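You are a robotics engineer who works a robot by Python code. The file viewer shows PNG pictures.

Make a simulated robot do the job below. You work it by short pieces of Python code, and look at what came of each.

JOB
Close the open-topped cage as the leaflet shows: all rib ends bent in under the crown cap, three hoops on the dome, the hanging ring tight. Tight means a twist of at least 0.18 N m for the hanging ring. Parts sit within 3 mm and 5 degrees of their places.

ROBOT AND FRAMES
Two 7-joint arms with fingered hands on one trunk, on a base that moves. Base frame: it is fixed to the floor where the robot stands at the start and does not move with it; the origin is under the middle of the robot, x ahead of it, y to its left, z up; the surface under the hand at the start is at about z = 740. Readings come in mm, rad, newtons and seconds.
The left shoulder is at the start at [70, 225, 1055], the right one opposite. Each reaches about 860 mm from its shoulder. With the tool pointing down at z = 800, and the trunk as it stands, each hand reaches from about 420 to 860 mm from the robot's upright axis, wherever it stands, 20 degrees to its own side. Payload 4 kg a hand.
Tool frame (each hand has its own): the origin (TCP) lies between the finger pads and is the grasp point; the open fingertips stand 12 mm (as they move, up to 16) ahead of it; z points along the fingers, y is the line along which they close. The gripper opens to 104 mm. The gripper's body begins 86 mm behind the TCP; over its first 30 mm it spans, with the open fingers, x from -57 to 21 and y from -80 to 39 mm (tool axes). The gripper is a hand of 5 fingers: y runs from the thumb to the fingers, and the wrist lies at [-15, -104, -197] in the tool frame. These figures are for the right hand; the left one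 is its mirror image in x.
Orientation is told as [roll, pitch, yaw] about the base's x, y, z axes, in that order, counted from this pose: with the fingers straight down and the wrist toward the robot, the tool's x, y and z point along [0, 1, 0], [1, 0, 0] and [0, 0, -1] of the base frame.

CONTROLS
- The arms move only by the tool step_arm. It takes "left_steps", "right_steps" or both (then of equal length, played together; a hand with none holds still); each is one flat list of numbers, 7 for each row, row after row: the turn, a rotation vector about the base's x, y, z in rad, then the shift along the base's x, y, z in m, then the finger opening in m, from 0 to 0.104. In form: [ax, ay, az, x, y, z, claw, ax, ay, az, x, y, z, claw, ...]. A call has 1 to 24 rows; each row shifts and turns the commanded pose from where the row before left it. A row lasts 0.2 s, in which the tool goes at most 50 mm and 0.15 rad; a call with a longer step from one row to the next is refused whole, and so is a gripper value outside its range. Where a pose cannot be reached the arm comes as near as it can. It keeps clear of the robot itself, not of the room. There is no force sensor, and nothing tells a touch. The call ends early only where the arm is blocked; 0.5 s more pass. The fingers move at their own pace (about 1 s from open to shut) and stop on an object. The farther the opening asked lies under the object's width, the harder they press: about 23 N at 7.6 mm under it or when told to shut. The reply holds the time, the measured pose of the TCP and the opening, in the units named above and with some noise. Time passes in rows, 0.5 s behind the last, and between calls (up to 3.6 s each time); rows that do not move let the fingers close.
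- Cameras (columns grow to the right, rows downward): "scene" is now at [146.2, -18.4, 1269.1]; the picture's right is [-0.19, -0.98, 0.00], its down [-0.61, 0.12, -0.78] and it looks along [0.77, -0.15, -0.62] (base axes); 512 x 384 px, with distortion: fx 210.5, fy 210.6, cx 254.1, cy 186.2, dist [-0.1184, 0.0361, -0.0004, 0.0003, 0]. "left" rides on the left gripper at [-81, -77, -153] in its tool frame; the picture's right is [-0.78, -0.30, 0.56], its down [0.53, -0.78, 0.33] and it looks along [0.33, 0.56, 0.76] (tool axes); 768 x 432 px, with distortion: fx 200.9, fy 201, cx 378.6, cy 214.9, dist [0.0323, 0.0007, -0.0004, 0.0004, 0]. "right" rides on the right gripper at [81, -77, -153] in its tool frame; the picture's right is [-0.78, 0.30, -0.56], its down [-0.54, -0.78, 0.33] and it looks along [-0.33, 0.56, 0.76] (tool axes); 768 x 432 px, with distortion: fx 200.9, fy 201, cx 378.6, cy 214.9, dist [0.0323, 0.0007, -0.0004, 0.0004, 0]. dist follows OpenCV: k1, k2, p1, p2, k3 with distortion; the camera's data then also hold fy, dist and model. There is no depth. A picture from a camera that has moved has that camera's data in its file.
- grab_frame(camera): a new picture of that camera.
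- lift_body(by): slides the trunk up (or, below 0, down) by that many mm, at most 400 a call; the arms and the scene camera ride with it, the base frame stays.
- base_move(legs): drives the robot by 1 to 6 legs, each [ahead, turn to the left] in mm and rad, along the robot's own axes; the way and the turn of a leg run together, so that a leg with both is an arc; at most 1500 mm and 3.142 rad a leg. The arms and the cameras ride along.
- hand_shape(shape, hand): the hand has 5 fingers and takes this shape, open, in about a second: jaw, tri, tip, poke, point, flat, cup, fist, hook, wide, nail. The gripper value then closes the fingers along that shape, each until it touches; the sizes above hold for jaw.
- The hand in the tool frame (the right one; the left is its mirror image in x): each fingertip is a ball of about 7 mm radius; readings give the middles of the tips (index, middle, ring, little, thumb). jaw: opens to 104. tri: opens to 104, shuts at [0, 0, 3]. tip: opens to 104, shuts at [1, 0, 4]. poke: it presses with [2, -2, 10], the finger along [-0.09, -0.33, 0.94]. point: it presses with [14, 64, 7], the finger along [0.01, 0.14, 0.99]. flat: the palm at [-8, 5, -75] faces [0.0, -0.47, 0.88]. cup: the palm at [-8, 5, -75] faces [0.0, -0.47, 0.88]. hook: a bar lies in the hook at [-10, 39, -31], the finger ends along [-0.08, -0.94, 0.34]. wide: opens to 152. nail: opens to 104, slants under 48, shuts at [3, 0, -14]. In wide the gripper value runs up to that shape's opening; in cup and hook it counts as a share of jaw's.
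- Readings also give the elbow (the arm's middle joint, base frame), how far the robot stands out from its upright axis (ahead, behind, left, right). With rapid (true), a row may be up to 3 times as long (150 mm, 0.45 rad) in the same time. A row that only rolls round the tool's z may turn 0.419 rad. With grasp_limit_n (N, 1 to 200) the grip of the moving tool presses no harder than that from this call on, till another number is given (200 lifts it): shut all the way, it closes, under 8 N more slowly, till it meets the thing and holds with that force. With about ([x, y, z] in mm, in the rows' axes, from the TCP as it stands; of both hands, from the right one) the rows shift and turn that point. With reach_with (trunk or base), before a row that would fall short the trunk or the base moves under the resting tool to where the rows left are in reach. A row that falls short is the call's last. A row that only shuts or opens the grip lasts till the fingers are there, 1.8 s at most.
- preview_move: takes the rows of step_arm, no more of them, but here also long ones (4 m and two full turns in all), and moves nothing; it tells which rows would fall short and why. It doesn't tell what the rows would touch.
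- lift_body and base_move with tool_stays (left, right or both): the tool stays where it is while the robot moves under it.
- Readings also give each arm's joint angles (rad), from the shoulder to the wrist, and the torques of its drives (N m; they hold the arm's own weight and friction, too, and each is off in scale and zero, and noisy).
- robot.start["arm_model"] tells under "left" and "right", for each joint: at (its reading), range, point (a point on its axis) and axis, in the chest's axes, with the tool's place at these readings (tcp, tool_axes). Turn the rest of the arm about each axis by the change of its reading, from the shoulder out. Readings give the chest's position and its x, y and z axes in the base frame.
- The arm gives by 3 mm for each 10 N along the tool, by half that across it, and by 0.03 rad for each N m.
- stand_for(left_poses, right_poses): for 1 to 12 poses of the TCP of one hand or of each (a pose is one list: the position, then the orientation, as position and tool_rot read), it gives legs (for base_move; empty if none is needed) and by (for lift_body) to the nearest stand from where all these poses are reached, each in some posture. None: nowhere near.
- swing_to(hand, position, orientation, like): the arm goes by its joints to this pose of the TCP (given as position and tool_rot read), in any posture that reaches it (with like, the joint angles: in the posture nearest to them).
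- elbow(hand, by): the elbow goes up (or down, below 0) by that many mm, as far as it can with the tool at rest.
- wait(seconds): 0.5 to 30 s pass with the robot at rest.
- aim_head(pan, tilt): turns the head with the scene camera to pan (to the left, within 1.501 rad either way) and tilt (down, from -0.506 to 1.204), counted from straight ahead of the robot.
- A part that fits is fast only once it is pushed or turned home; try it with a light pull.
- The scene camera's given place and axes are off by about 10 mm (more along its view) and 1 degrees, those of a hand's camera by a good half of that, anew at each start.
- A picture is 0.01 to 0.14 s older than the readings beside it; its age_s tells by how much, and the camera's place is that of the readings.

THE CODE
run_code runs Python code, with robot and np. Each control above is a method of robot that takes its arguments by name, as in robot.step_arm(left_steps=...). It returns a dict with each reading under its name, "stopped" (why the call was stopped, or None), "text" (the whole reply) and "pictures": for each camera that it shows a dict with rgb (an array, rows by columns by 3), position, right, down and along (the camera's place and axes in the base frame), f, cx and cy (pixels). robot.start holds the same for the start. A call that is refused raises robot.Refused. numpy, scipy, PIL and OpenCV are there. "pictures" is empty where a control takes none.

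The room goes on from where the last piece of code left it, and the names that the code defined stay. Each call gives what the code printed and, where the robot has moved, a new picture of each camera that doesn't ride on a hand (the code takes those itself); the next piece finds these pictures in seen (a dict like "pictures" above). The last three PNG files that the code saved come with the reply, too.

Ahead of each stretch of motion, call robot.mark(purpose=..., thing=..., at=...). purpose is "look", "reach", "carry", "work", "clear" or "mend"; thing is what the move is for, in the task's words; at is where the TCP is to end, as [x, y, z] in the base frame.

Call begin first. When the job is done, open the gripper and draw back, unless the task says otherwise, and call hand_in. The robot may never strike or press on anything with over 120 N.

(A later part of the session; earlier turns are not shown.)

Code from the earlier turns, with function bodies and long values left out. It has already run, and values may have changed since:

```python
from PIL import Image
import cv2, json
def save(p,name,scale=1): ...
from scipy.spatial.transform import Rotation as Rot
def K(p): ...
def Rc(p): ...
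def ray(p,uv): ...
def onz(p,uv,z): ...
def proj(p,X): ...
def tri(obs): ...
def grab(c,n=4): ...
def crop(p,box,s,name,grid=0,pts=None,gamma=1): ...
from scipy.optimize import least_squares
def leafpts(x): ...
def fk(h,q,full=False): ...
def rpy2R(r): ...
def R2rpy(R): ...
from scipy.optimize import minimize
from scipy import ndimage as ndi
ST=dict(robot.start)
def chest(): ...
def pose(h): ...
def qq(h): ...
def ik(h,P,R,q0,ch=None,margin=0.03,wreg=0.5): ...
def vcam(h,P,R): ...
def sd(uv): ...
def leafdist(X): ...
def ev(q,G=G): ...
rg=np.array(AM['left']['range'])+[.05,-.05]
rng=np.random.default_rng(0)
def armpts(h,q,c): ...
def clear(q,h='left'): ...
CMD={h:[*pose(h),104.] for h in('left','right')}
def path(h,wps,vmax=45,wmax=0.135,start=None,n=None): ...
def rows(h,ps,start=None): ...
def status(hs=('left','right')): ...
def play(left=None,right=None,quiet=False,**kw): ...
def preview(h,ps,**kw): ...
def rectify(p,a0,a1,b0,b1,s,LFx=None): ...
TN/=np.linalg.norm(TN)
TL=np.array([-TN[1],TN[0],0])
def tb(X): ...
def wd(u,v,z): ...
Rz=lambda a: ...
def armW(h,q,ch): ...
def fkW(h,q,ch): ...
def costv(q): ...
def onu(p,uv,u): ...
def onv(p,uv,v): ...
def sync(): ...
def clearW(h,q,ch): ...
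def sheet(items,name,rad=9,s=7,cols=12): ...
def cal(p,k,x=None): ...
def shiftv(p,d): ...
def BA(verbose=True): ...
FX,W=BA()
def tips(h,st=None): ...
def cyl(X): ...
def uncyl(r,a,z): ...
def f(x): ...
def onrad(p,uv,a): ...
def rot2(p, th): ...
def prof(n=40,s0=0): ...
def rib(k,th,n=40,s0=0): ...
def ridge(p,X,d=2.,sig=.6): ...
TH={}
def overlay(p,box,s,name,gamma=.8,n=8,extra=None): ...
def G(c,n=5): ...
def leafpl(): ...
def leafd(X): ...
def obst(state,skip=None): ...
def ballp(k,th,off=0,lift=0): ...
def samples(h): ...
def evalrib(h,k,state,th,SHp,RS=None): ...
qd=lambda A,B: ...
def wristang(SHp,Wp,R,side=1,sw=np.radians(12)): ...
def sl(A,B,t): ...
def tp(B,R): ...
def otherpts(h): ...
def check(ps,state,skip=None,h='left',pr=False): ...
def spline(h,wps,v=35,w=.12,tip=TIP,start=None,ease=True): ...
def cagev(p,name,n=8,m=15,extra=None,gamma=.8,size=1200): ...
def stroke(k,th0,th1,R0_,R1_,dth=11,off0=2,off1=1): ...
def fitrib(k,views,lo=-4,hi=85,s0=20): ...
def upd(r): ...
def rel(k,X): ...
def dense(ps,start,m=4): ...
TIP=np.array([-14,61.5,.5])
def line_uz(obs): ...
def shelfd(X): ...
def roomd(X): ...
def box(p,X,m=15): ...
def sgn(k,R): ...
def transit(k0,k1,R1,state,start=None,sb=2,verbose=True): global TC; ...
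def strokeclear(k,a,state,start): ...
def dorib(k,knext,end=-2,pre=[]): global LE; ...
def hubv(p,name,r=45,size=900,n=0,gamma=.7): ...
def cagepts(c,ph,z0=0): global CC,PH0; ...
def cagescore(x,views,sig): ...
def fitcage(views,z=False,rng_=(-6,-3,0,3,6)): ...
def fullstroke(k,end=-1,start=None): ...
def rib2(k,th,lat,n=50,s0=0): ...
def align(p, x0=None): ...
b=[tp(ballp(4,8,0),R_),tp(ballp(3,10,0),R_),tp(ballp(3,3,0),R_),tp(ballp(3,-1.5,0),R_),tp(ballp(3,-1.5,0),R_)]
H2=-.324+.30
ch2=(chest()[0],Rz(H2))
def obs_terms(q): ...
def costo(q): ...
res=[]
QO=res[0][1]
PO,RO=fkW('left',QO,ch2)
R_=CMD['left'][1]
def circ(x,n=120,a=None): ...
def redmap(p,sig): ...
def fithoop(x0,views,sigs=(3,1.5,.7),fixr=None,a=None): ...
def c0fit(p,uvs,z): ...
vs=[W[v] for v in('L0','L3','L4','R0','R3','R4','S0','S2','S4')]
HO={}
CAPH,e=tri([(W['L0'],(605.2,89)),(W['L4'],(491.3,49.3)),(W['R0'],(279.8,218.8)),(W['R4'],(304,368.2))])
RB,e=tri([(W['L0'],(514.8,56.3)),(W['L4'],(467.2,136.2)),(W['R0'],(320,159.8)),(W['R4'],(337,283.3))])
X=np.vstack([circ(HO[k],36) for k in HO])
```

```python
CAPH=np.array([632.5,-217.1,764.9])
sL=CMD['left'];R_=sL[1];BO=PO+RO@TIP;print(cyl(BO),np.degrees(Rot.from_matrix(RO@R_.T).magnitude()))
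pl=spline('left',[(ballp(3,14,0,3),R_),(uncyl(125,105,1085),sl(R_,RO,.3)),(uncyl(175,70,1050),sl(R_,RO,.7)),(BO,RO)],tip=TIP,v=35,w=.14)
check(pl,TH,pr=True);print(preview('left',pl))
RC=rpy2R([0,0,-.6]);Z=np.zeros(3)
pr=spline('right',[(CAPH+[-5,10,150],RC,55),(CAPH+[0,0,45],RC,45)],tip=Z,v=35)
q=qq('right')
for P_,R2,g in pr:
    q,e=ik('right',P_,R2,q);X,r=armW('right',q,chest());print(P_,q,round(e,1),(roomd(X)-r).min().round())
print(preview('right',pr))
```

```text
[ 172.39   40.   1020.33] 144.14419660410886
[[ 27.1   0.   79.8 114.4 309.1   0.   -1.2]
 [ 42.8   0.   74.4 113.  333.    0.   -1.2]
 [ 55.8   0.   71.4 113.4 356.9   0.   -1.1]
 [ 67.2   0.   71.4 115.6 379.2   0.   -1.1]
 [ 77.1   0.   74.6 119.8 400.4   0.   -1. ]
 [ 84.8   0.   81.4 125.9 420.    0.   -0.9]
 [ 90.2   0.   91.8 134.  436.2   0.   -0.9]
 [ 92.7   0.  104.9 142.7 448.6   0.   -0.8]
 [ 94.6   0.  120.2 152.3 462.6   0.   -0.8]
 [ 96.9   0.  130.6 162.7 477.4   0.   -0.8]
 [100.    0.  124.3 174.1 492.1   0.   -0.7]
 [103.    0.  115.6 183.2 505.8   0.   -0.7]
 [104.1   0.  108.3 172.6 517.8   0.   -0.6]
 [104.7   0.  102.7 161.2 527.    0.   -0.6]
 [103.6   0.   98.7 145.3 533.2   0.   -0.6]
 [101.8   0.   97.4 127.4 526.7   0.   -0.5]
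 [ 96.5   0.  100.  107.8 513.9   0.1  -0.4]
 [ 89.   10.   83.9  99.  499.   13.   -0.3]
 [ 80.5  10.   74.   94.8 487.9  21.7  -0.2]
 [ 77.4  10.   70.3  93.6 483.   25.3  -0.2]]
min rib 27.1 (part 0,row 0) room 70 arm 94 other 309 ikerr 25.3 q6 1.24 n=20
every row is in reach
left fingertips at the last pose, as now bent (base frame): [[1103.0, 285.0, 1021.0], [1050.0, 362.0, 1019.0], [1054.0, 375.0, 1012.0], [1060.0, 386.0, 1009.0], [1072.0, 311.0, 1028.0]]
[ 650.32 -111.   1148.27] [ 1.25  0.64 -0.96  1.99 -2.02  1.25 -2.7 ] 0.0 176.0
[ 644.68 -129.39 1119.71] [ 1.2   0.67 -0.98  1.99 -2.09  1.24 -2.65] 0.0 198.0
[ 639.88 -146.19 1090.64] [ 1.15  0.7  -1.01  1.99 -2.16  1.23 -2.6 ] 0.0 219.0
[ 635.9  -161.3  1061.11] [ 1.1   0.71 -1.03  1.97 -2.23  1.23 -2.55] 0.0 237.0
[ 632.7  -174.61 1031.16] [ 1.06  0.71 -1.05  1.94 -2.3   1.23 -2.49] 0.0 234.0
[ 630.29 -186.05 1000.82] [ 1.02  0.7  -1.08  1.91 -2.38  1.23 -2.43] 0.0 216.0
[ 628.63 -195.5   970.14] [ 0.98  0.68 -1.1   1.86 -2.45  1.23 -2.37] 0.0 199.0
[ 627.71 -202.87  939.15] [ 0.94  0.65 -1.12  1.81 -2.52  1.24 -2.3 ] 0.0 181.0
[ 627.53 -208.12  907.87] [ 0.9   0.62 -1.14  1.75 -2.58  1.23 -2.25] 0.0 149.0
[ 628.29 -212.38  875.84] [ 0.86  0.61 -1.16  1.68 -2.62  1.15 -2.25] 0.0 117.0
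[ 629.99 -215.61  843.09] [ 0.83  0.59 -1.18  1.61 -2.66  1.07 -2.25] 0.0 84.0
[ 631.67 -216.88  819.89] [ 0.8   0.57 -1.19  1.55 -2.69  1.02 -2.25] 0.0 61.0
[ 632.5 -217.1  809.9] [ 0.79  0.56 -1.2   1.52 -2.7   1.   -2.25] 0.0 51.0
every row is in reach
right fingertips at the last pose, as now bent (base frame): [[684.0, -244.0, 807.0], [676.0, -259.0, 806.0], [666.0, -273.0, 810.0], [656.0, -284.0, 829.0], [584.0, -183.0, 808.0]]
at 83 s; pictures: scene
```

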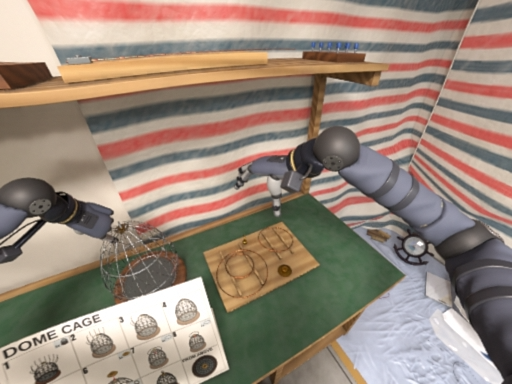

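```python
R_now=CMD['left'][1];qa=qq('left')
def costo(q):
    p,m,dep,rad,rm,P,R=obs_terms(q);v=p['position']-uncyl(0,0,1062);d=np.linalg.norm(v);el=np.degrees(np.arcsin(v[2]/d));az=np.degrees(np.arctan2(v@TL,v@TN))
    uv=proj(p,np.array([uncyl(0,0,1062),uncyl(0,0,1062)+TN]));res_=np.linalg.norm(uv[1]-uv[0])
    return -3*np.log(res_+1e-3)+((el-9)/10)**2+((az-105)/25)**2+2e-3*np.sum(np.minimum(m[:12]-15,0)**2)+3e-4*np.sum(np.maximum(np.minimum(m[12:],0),-60)**2)+1e-2*np.sum(np.minimum(dep-50,0)**2)+3e-3*np.sum(np.minimum(rad-150,0)**2)+3e-3*np.sum(np.minimum(rm-45,0)**2)+.1*np.sum((q-qa)**2)+5*min(q[3]-.8,0)**2+5*max(abs(q[5])-1.7,0)**2+.6*Rot.from_matrix(R@R_now.T).magnitude()**2
res=[]
for i in range(20):
    q0_=np.clip(qa+rng.normal(size=7)*.4*(i>0),rg[:,0],rg[:,1])
    s=minimize(costo,q0_,bounds=rg,method='SLSQP',options=dict(maxiter=200));res.append((s.fun,s.x))
res.sort(key=lambda a:a[0])
for fv,q in res[:8]:
    p,m,dep,rad,rm,P_,R_=obs_terms(q);uv=proj(p,np.array([uncyl(0,0,1062),uncyl(0,0,1062)+TN]));print(round(fv,2),q,tb(P_),np.degrees(R2rpy(R_)).round(),'cam',tb(p['position']),m[:12].min().round(),m[12:].min().round(),rad.min().round(),rm.min().round(),uv[0].round(),np.linalg.norm(uv[1]-uv[0]).round(2))
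```

```text
-0.8 [ 1.37  0.39 -1.37  1.01  1.08 -0.62 -2.13] [ 519.74 1144.08 1081.12] [ 83.  58. -99.] cam [ 345.87 1209.06 1114.22] 14.0 -9.0 169.0 121.0 [125. 186.] 1.55
-0.8 [ 1.37  0.39 -1.37  1.01  1.08 -0.62 -2.13] [ 519.73 1144.08 1081.12] [ 83.  58. -99.] cam [ 345.86 1209.05 1114.22] 14.0 -9.0 169.0 121.0 [125. 186.] 1.55
-0.8 [ 1.37  0.39 -1.37  1.01  1.08 -0.62 -2.13] [ 519.74 1144.09 1081.13] [ 83.  58. -99.] cam [ 345.87 1209.07 1114.23] 14.0 -9.0 169.0 121.0 [125. 186.] 1.55
-0.8 [ 1.37  0.39 -1.37  1.01  1.08 -0.62 -2.13] [ 519.74 1144.08 1081.12] [ 83.  58. -99.] cam [ 345.87 1209.06 1114.21] 14.0 -9.0 169.0 121.0 [125. 186.] 1.55
-0.8 [ 1.37  0.39 -1.37  1.01  1.08 -0.62 -2.13] [ 519.78 1144.06 1081.13] [ 83.  58. -99.] cam [ 345.92 1209.07 1114.22] 14.0 -9.0 169.0 121.0 [125. 186.] 1.55
-0.8 [ 1.37  0.39 -1.37  1.01  1.08 -0.62 -2.14] [ 519.75 1144.09 1081.12] [ 83.  58. -99.] cam [ 345.89 1209.08 1114.22] 14.0 -9.0 169.0 121.0 [125. 186.] 1.55
-0.8 [ 1.37  0.39 -1.37  1.01  1.08 -0.62 -2.13] [ 519.74 1144.08 1081.13] [ 83.  58. -99.] cam [ 345.88 1209.06 1114.24] 14.0 -9.0 169.0 121.0 [125. 186.] 1.55
-0.8 [ 1.37  0.39 -1.37  1.01  1.08 -0.62 -2.13] [ 519.73 1144.07 1081.11] [ 83.  58. -99.] cam [ 345.87 1209.05 1114.2 ] 14.0 -9.0 169.0 121.0 [125. 186.] 1.55
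at 83 s; pictures: none, as the robot has not moved
```

```python
QO=res[0][1];PO,RO=fkW('left',QO,ch2);BO=PO+RO@TIP
pl=spline('left',[(ballp(3,14,0,3),R_now),(uncyl(140,95,1080),sl(R_now,RO,.5)),(BO,RO)],tip=TIP,v=32,w=.12)
check(pl,TH);t=preview('left',pl);print(t)
robot.mark(purpose='reach',thing='crown cap',at=list(CAPH+[0,0,45]))
r=upd(robot.hand_shape(shape='tri',hand='right'));print(ST['right_fingertips'],ST['right_grip_width'])
if t.startswith('every'): play(left=pl,right=pr)
print(ST['right_fingertips'],ST['left_elbow'],ST['right_elbow'])
Lc=G('left',8);Rc1=G('right',8)
cagev(Lc,'a.png',n=0);save(Rc1,'b.png',2);hubv(Lc,'c.png',r=50)
```

```text
min rib 25.5 (part 0,row 0) room 80 arm 115 other 307 ikerr 0.0 q6 1.24 n=11
every row is in reach
left fingertips at the last pose, as now bent (base frame): [[1121.0, 367.0, 1020.0], [1068.0, 385.0, 1095.0], [1064.0, 374.0, 1106.0], [1059.0, 364.0, 1113.0], [1096.0, 387.0, 1047.0]]
[[7.9, 57.8, 3.4], [-9.1, 58.7, 4.0], [-25.3, -8.4, -52.0], [-37.1, -9.3, -55.9], [0.3, -59.4, 1.9]] 102.2
left [1125.5  386.  1080.9] [ 1.46  1.02 -1.72] g 0.0 err [-0.1  -0.39 -0.22] [ 5. -2.  2.] q [ 1.13  1.67 -1.36  1.73  0.88 -0.51 -1.61]
right [ 631.7 -216.9  811. ] [-0.   0.  -0.6] g 44.6 err [-0.8  0.2  1.1] [1. 4. 0.] q [ 0.81  0.56 -1.21  1.52 -2.69  1.   -2.24]
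[[9.6, 29.0, 3.4], [-8.7, 29.6, 4.0], [-25.1, -7.4, -54.7], [-36.2, -7.7, -62.1], [0.7, -29.9, 2.9]] [714.9, 645.1, 1261.1] [234.0, -194.9, 1058.5]
at 87 s; pictures: scene, a.png, b.png, c.png
```

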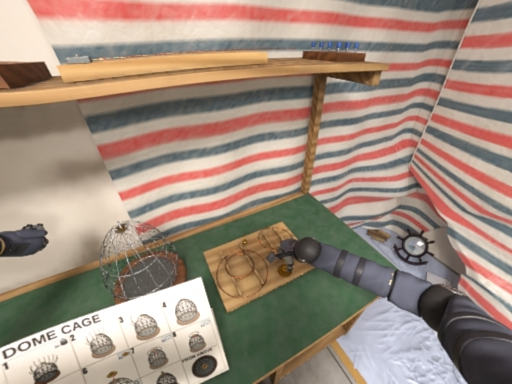

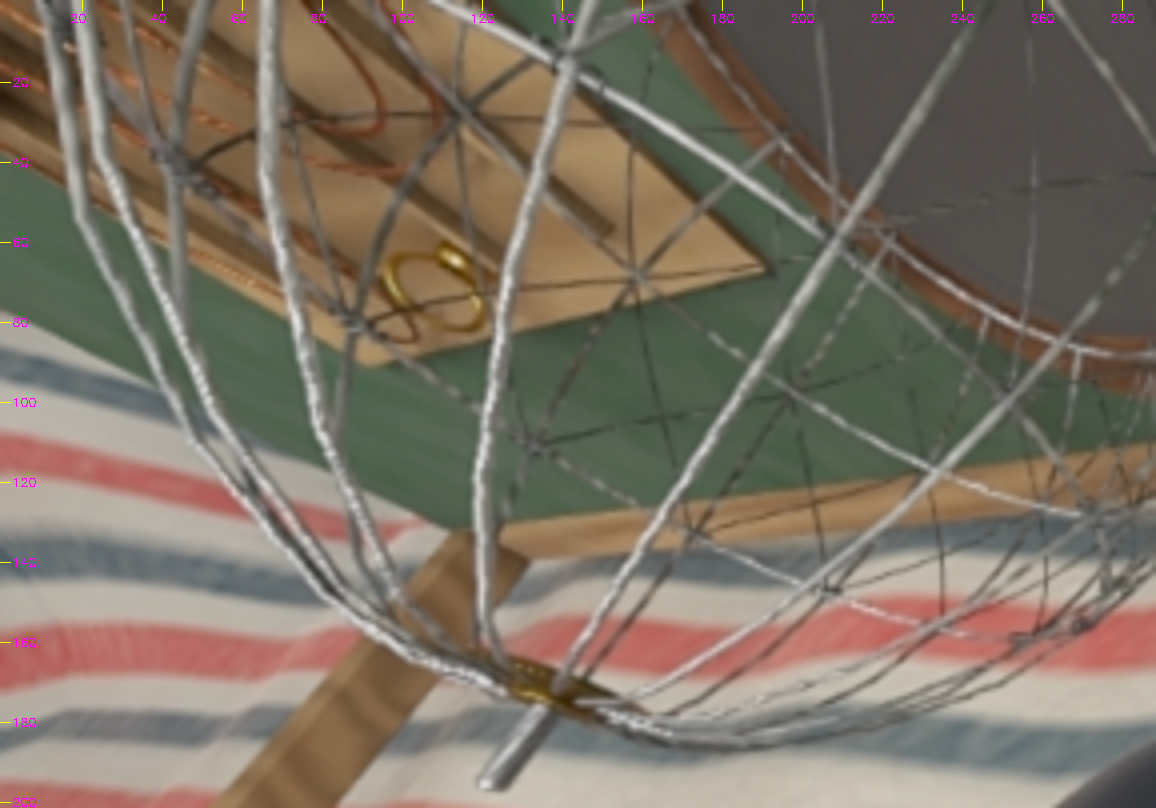

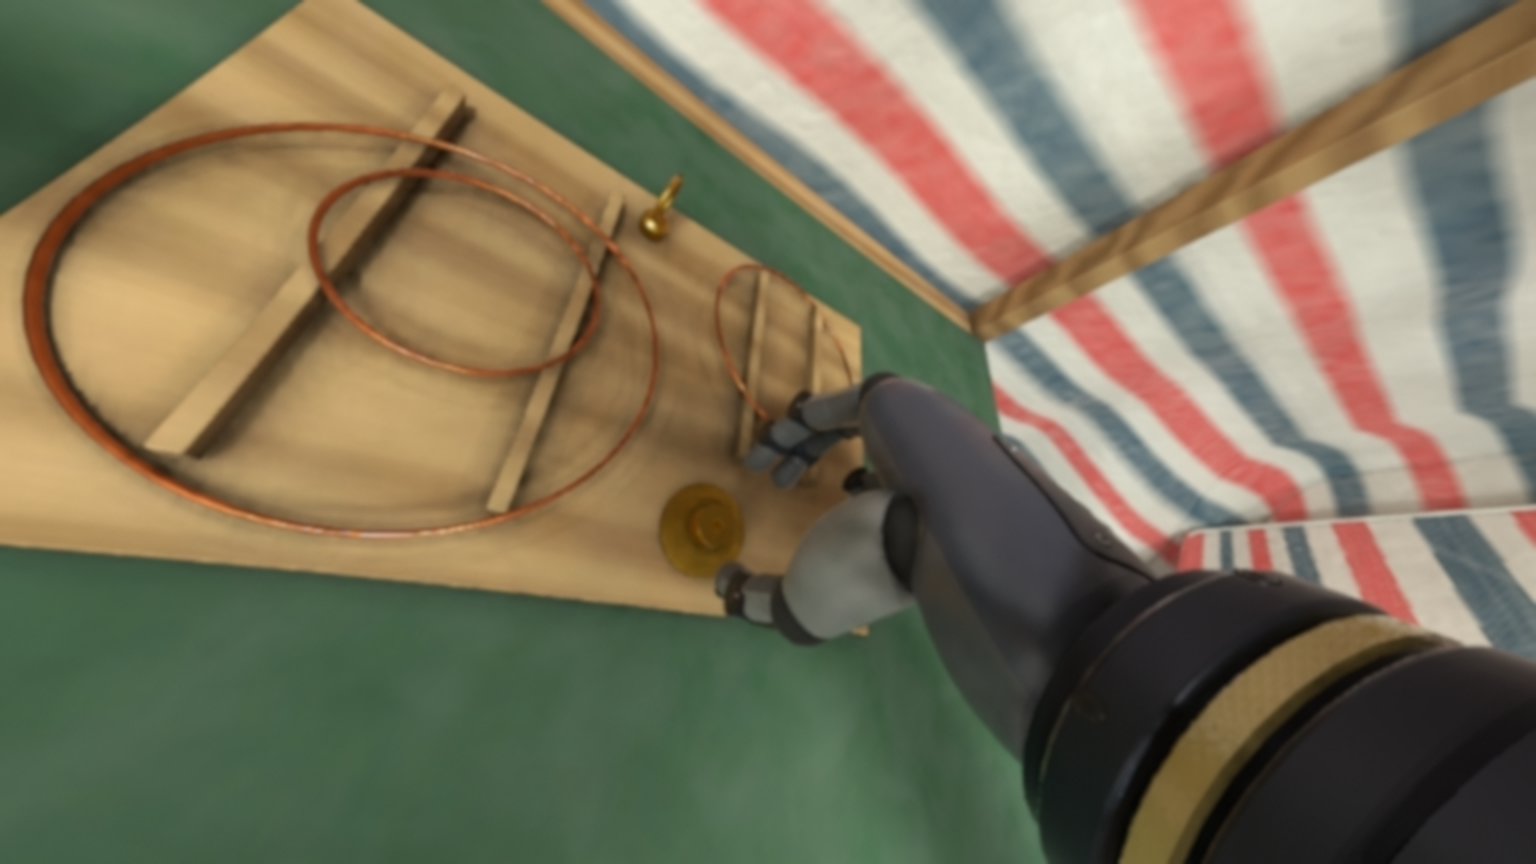

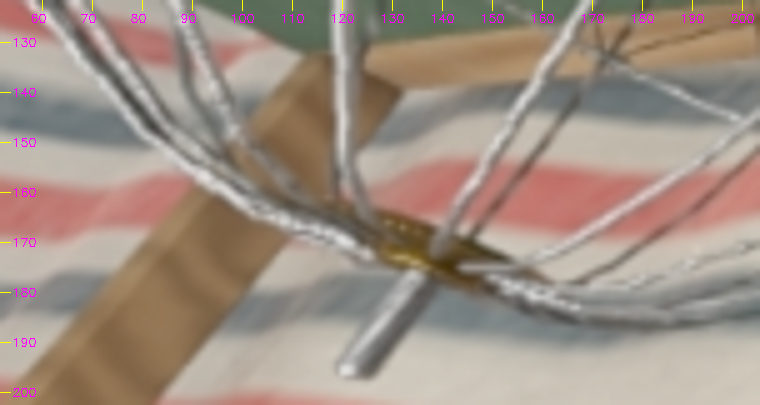

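```python
def vview(p,T,half=50,s=10,up=(0,0,1),gamma=.75,pts=None,lines=None,hh=None):
    T=np.array(T,float);a=T-p['position'];d=np.linalg.norm(a);a/=d;r=np.cross(a,up);r/=np.linalg.norm(r);dn=np.cross(a,r);hh=hh or half
    U,Vv=np.meshgrid((np.arange(int(2*half*s))+.5)/s-half,(np.arange(int(2*hh*s))+.5)/s-hh)
    X=T+U.reshape(-1,1)*r+Vv.reshape(-1,1)*dn;uv=proj(p,X).reshape(*U.shape,2).astype(np.float32)
    im=cv2.remap(p['rgb'],uv[...,0],uv[...,1],cv2.INTER_CUBIC);im=(255*(im/255.)**gamma).astype(np.uint8)
    def to(X):
        Y=np.atleast_2d(X)-p['position'];z=Y@a;return np.c_[((Y@r)*d/z+half)*s,((Y@dn)*d/z+hh)*s]
    for i in range(-int(half)//10*10,int(half)+1,10):
        x=int((i+half)*s);cv2.line(im,(x,0),(x,7),(255,255,0),1);cv2.putText(im,str(i),(x-8,19),0,.38,(255,0,255),1)
    for i in range(-int(hh)//10*10,int(hh)+1,10):
        y=int((i+hh)*s);cv2.line(im,(0,y),(7,y),(255,255,0),1);cv2.putText(im,str(i),(9,y+4),0,.38,(255,0,255),1)
    if pts is not None:
        for u,v in to(pts): cv2.circle(im,(int(u*16),int(v*16)),28,(0,255,0),-1,cv2.LINE_AA,4)
    for l in lines or []: cv2.polylines(im,[(to(l)*16).astype(np.int32)],False,(0,255,255),1,cv2.LINE_AA,4)
    global VV
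    def back(x,y): return proj(p,T+(x/s-half)*r+(y/s-hh)*dn)[0]
    VV=back
    return im
def sv(name,*ims,vert=False):
    if vert:
        w=max(i.shape[1] for i in ims);Image.fromarray(np.vstack([np.pad(i,((0,0),(0,w-i.shape[1]),(0,0))) for i in ims])).save(name)
    else:
        h=max(i.shape[0] for i in ims);Image.fromarray(np.hstack([np.pad(i,((0,h-i.shape[0]),(0,0),(0,0))) for i in ims])).save(name)
def ring(c,r,n=24): a=np.linspace(0,2*np.pi,n+1);return np.array(c)+r*np.c_[np.cos(a),np.sin(a),0*a]
sv('a.png',vview(Lc,uncyl(0,0,1040),70,10,hh=40,pts=np.vstack([rib(k,0,3,100) for k in range(16)]+[uncyl(0,0,1066.8)])),vview(Lc,uncyl(0,0,1040),70,10,hh=40),vert=True)
sv('b.png',vview(Rc1,CAPH,45,10,pts=np.vstack([ring(CAPH,12),CAPH,ring(CAPH-[0,0,15],28),tips('right')])))
crop(Rc1,(0,30,450,290),3,'c.png',20,pts=proj(Rc1,np.vstack([circ(HO[k],36) for k in HO]+[RB])))
```

```text
at 87 s; pictures: a.png, b.png, c.png
```

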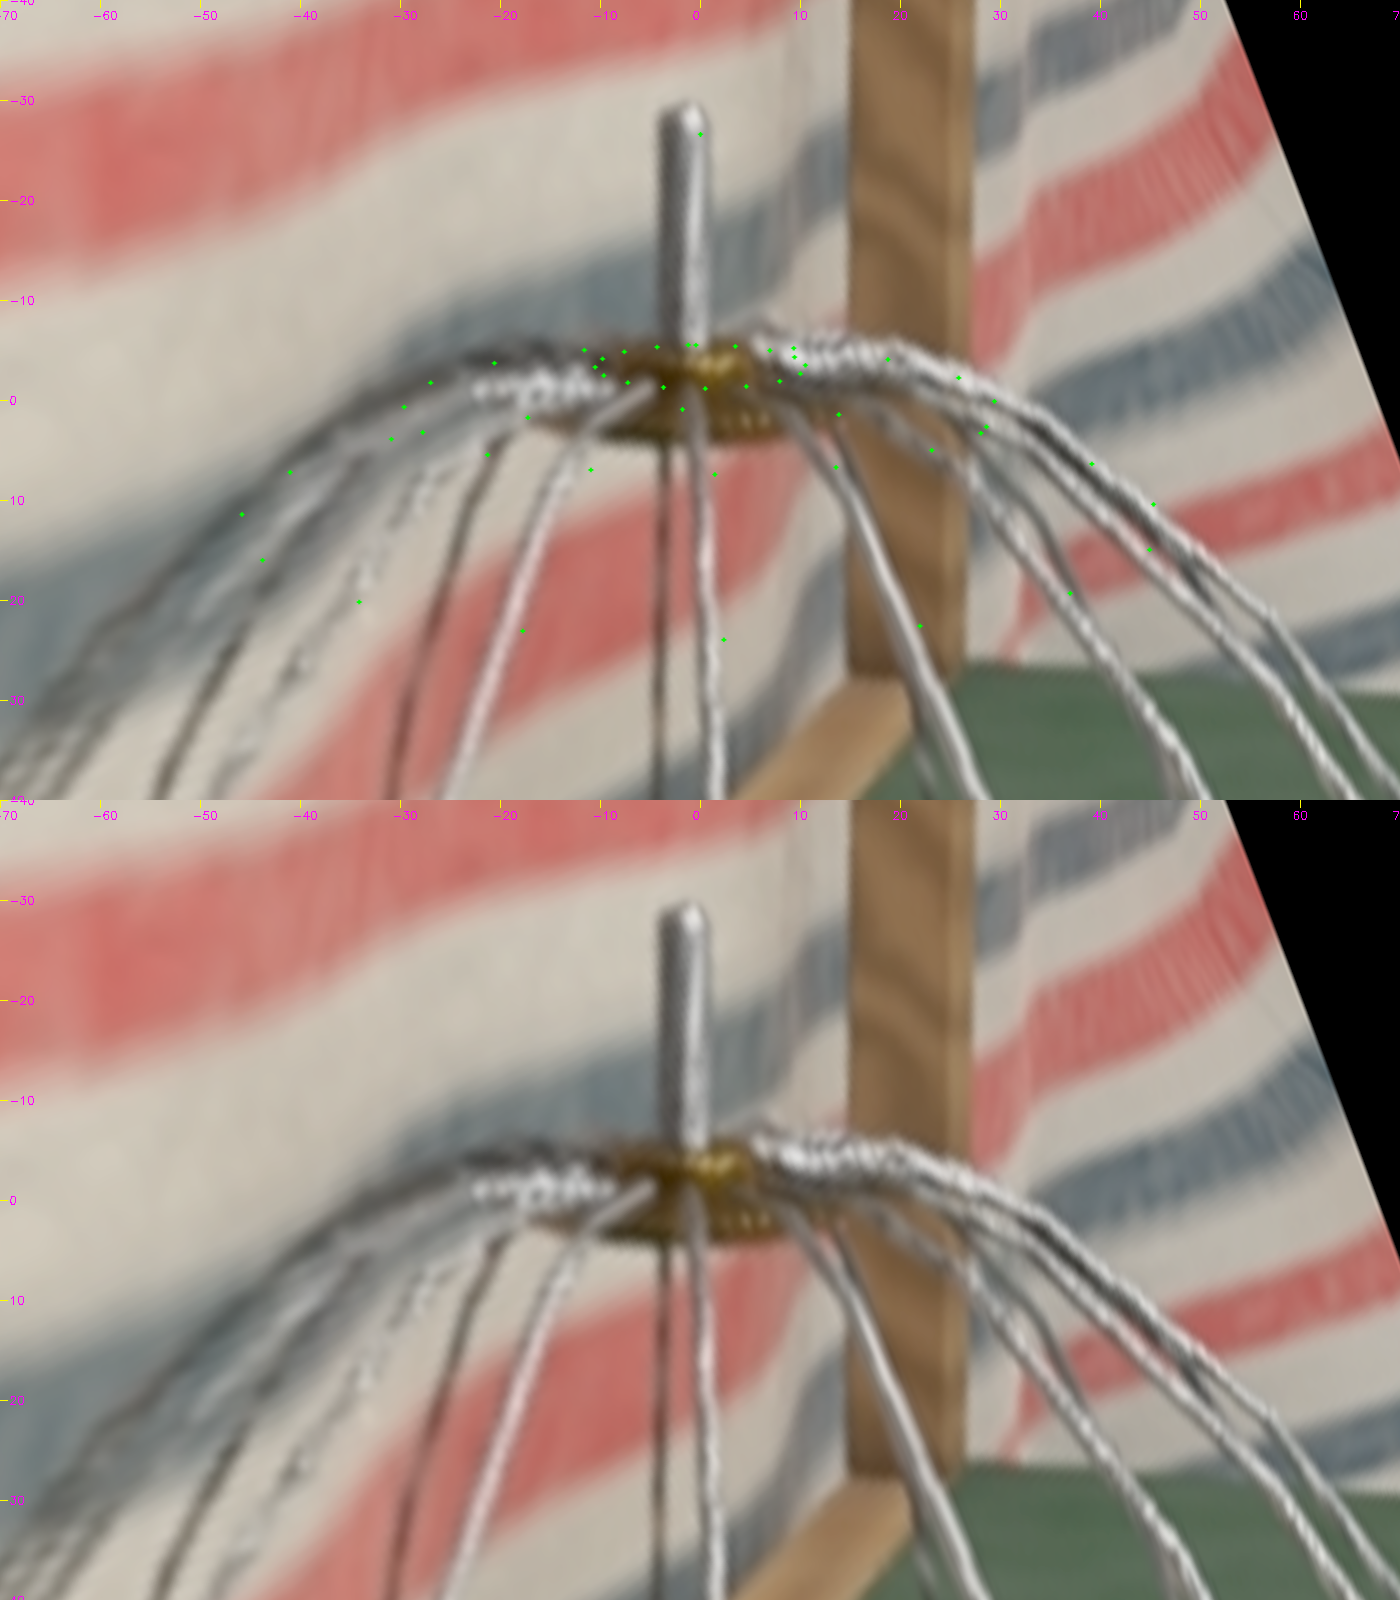

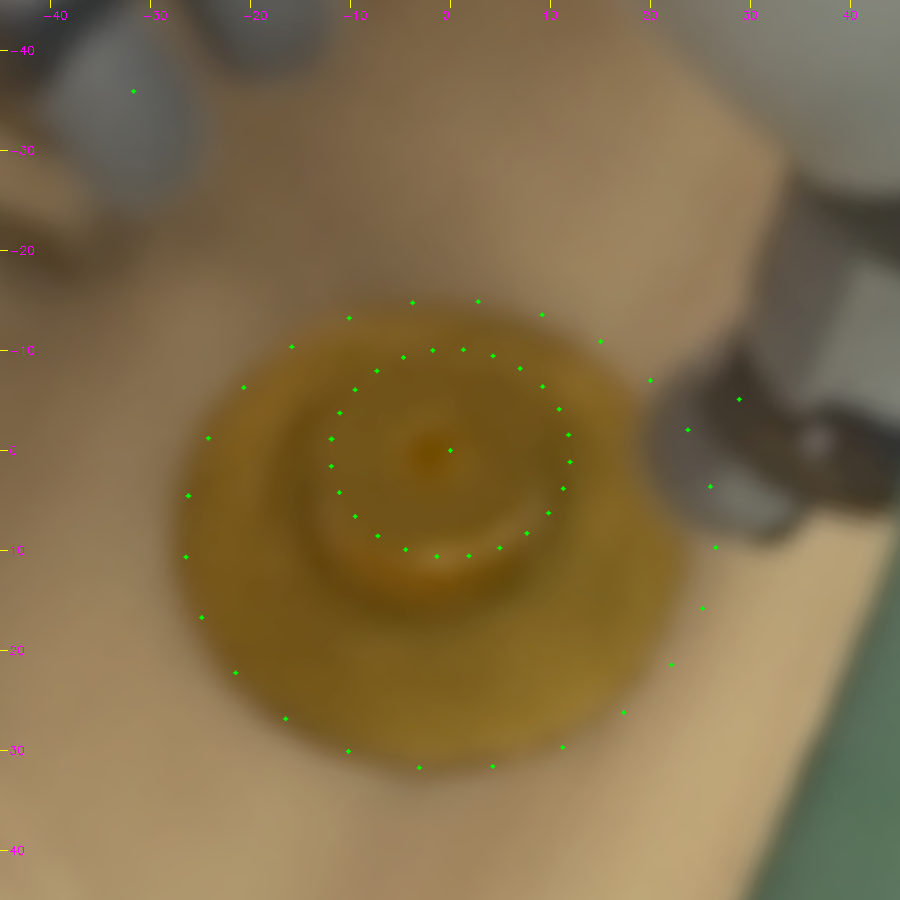

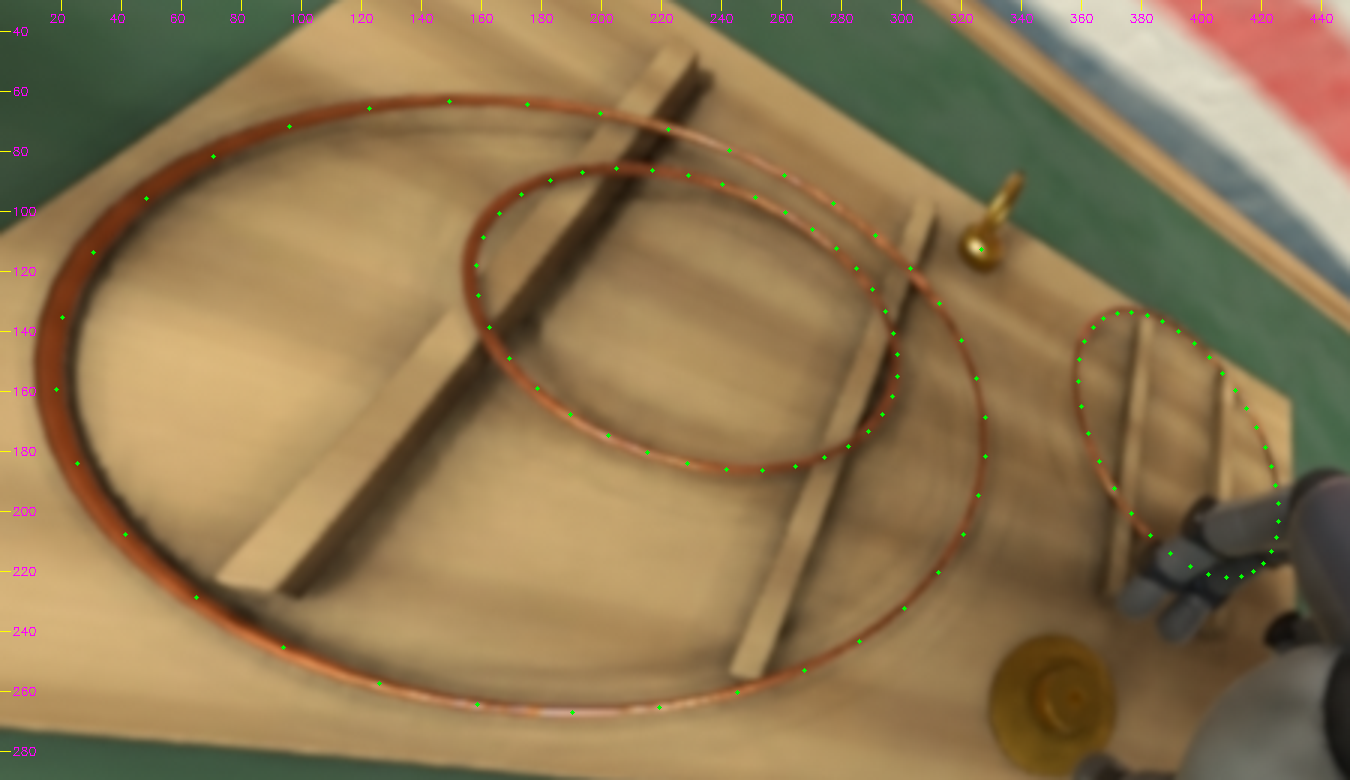

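```python
vview(Rc1,CAPH,45,10);uv=VV(432,455);C1=onz(Rc1,uv,764.9);print(C1)
CG=np.r_[(.75*C1+.25*CAPH)[:2],765.]
robot.mark(purpose='reach',thing='crown cap',at=list(CG))
play(right=path('right',[(CG+[0,0,14],RC,38,32),(CG+[0,0,3],RC,36),(CG,RC,36)]))
print(ST['right_fingertips'],tips('right')[[0,1,4]])
R2=G('right',5);sv('a.png',vview(R2,CAPH,45,10,pts=np.vstack([ring(C1,12),C1,tips('right')])))
```

```text
[ 634.22 -216.33  764.9 ]
right [ 634.9 -214.9  764.9] [-0.   0.  -0.6] g 33.9 err [ 1.11  1.62 -0.1 ] [1. 4. 0.] q [ 0.76  0.51 -1.24  1.4  -2.75  0.9  -2.23]
[[9.6, 25.2, 4.4], [-8.8, 24.8, 3.9], [-25.1, -7.4, -54.7], [-37.1, -7.5, -62.7], [0.3, -25.1, 2.8]] [[ 661.1  -221.2   760.38]
 [ 650.38 -236.16  760.92]
 [ 614.34 -200.48  762.2 ]]
at 88 s; pictures: scene, a.png
```

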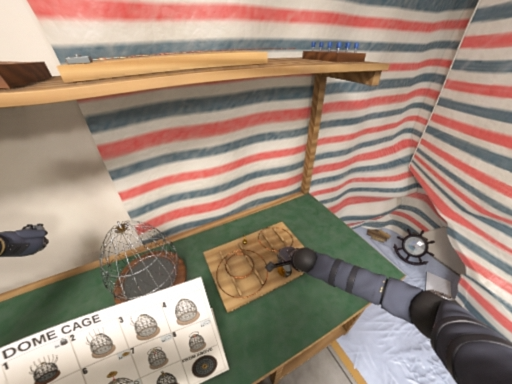

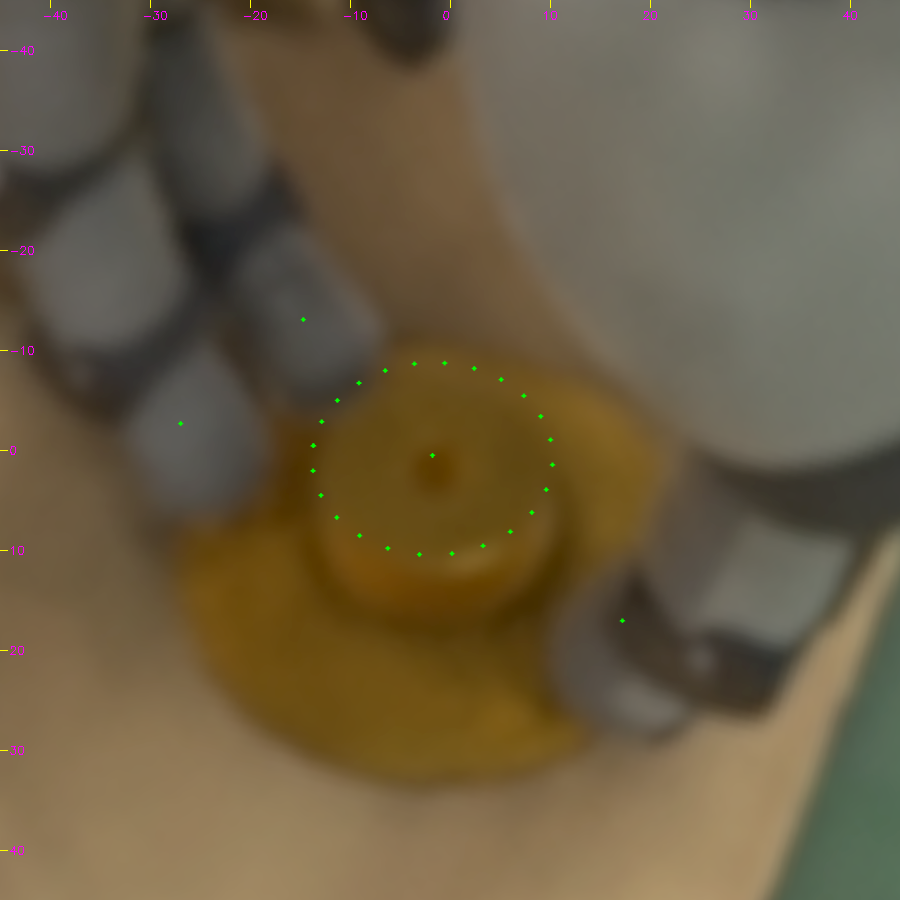

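```python
robot.mark(purpose='carry',thing='crown cap',at=list(uncyl(0,0,1063)))
play(right=[(CG,RC,0)],grasp_limit_n=10);print(ST['right_fingertips'])
R2=G('right',4);P2=pose('right')
play(right=path('right',[(CG+[0,0,8],RC,0),(CG+[0,0,25],RC,0),(CG+[0,0,60],RC,0)]));print(ST['right_fingertips'])
R3_=G('right',6);S3_=G('scene');Lx=G('left')
sv('a.png',vview(R2,P2[0],45,8,pts=np.vstack([ring(P2[0],12),P2[0]])),vview(R3_,pose('right')[0],45,8,pts=np.vstack([ring(pose('right')[0],12),pose('right')[0]])))
sv('b.png',vview(S3_,pose('right')[0],60,6),vview(Lx,pose('right')[0],60,6))
```

```text
right [ 634.8 -214.8  765.3] [-0.   0.  -0.6] g 15.4 err [1.01 1.72 0.3 ] [1. 4. 0.] q [ 0.76  0.51 -1.24  1.4  -2.75  0.9  -2.23]
[[8.4, 9.4, 3.6], [-9.2, 15.0, 3.7], [-25.6, -7.0, -56.7], [-35.9, -7.8, -63.3], [-0.1, -18.7, 2.5]]
right [ 632.7 -216.3  824.3] [-0.   0.  -0.6] g 13.3 err [-1.09  0.22 -0.7 ] [1. 4. 0.] q [ 0.81  0.56 -1.19  1.55 -2.68  1.03 -2.25]
[[9.3, 8.7, 2.5], [-8.1, 16.0, 5.4], [-25.1, -5.9, -64.5], [-38.2, -5.9, -69.9], [-0.1, -15.9, 2.6]]
at 91 s; pictures: scene, a.png, b.png
```

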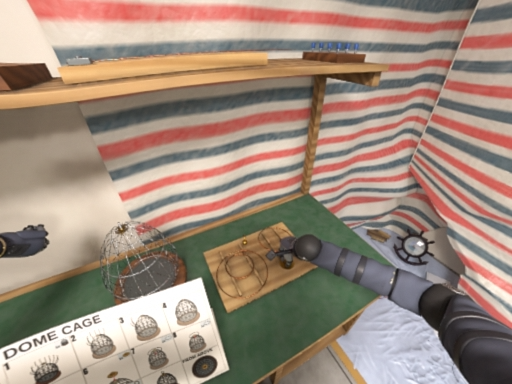

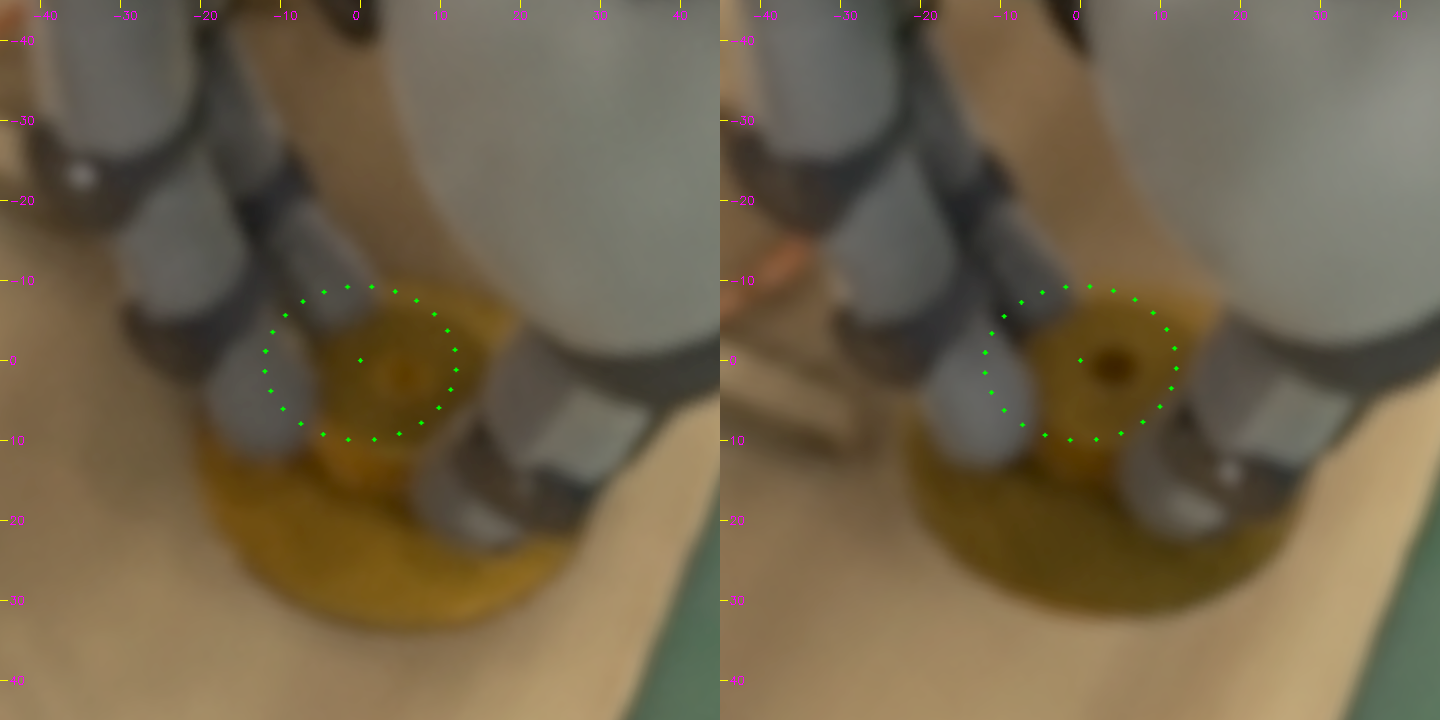

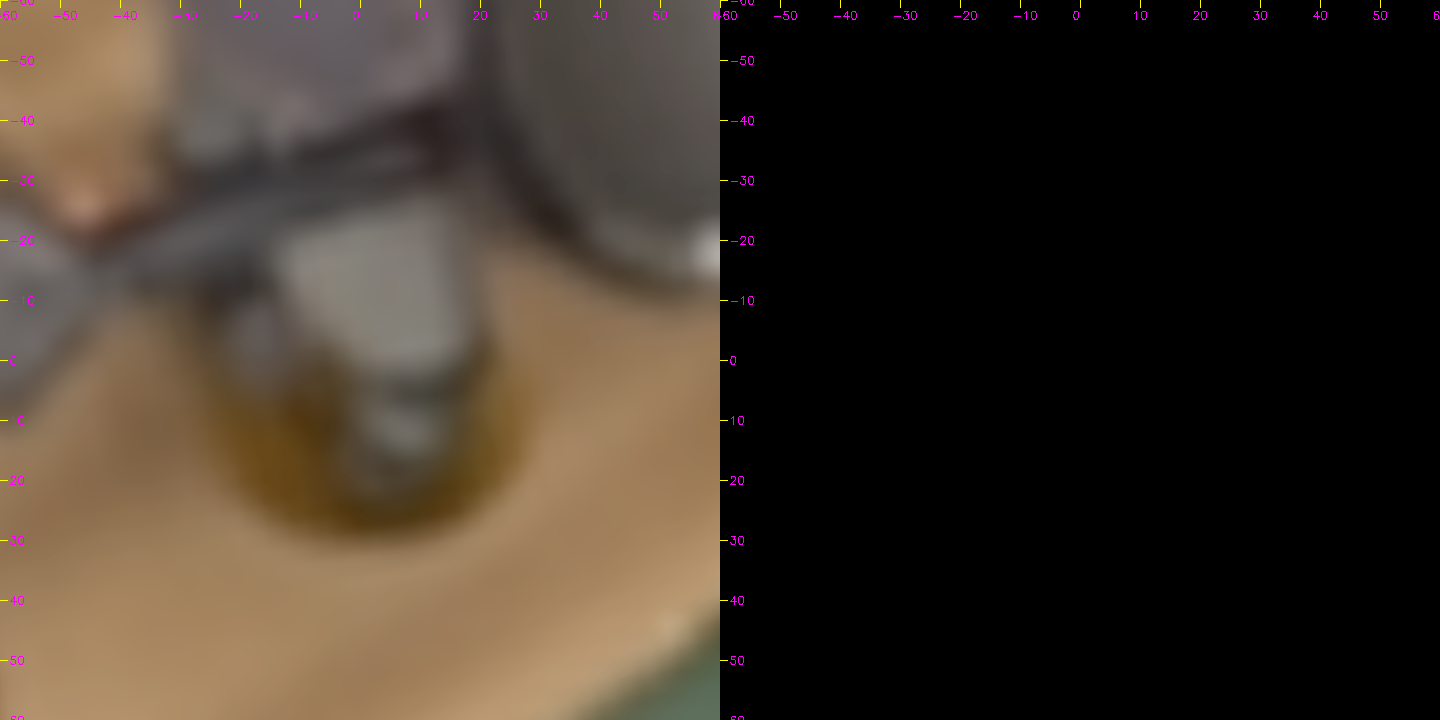

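```python
pr=spline('right',[(CG+[0,0,350],RC,0)],tip=Z,v=42)
t=preview('right',pr);print(t)
play(right=pr)
q=qq('right');c=chest()[0];h0=ST['robot x, y, heading'][2]
print(np.min([(lambda X,r:roomd(X)-r)(*armW('right',q,(c,Rz(a)))) for a in np.linspace(h0,H2,12)],0).round())
print(ST['right_fingertips'],ST['right_elbow'])
```

```text
every row is in reach
right fingertips at the last pose, as now bent (base frame): [[646.0, -213.0, 1112.0], [643.0, -232.0, 1110.0], [615.0, -233.0, 1179.0], [609.0, -243.0, 1185.0], [620.0, -206.0, 1112.0]]
right [ 634.  -214.9 1115.4] [-0.   0.  -0.6] g 13.7 err [0.21 1.62 0.4 ] [1. 4. 0.] q [ 1.26  0.59 -0.98  1.8  -2.25  1.6  -2.33]
[217. 215. 208. 205. 140. 213. 200. 171. 198. 198. 190. 135.  98.  60. 117. 205. 173. 140. 103.]
[[9.3, 8.7, 2.5], [-10.3, 14.9, 4.3], [-25.0, -4.8, -65.8], [-36.6, -5.1, -70.5], [-0.1, -16.0, 3.4]] [269.5, -240.1, 1181.5]
at 93 s; pictures: scene
```

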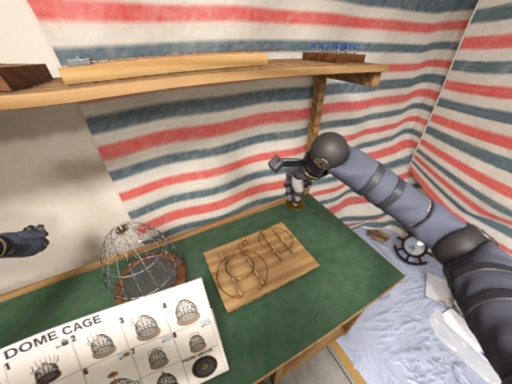

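```python
r=upd(robot.base_move(legs=[[0,float(H2-h0)]],tool_stays='left'));print(r['stopped'],ST['robot x, y, heading'],ST['chest position'])
status();sync();CMD['right'][2]=0;print(ST['right_fingertips'],tb(pose('right')[0]))
Lc=G('left',6);Rc2=G('right',6);Sc=G('scene',6)
save(Rc2,'a.png',2);save(Lc,'b.png',2)
```

```text
None [293.8, 279.9, -0.019] [290.8, 281.9, 1251.7]
left [1126.   390.4 1080.8] [ 1.46  1.02 -1.71] g 0.0 err [ 0.4   4.01 -0.32] [ 3. -4. 10.] q [ 1.39  0.39 -1.42  1.02  1.08 -0.61 -2.1 ]
right [ 879.1  145.3 1114.1] [ 0.   -0.    0.14] g 14.7 err [245.31 361.82  -0.9 ] [  2.  -2. 739.] q [ 1.27  0.6  -0.98  1.8  -2.24  1.59 -2.33]
[[7.9, 7.8, 3.2], [-9.9, 15.4, 4.2], [-25.0, -4.8, -65.8], [-36.6, -5.1, -70.5], [-2.2, -16.5, 1.6]] [ 362.71  837.11 1114.1 ]
at 99 s; pictures: scene, a.png, b.png
```

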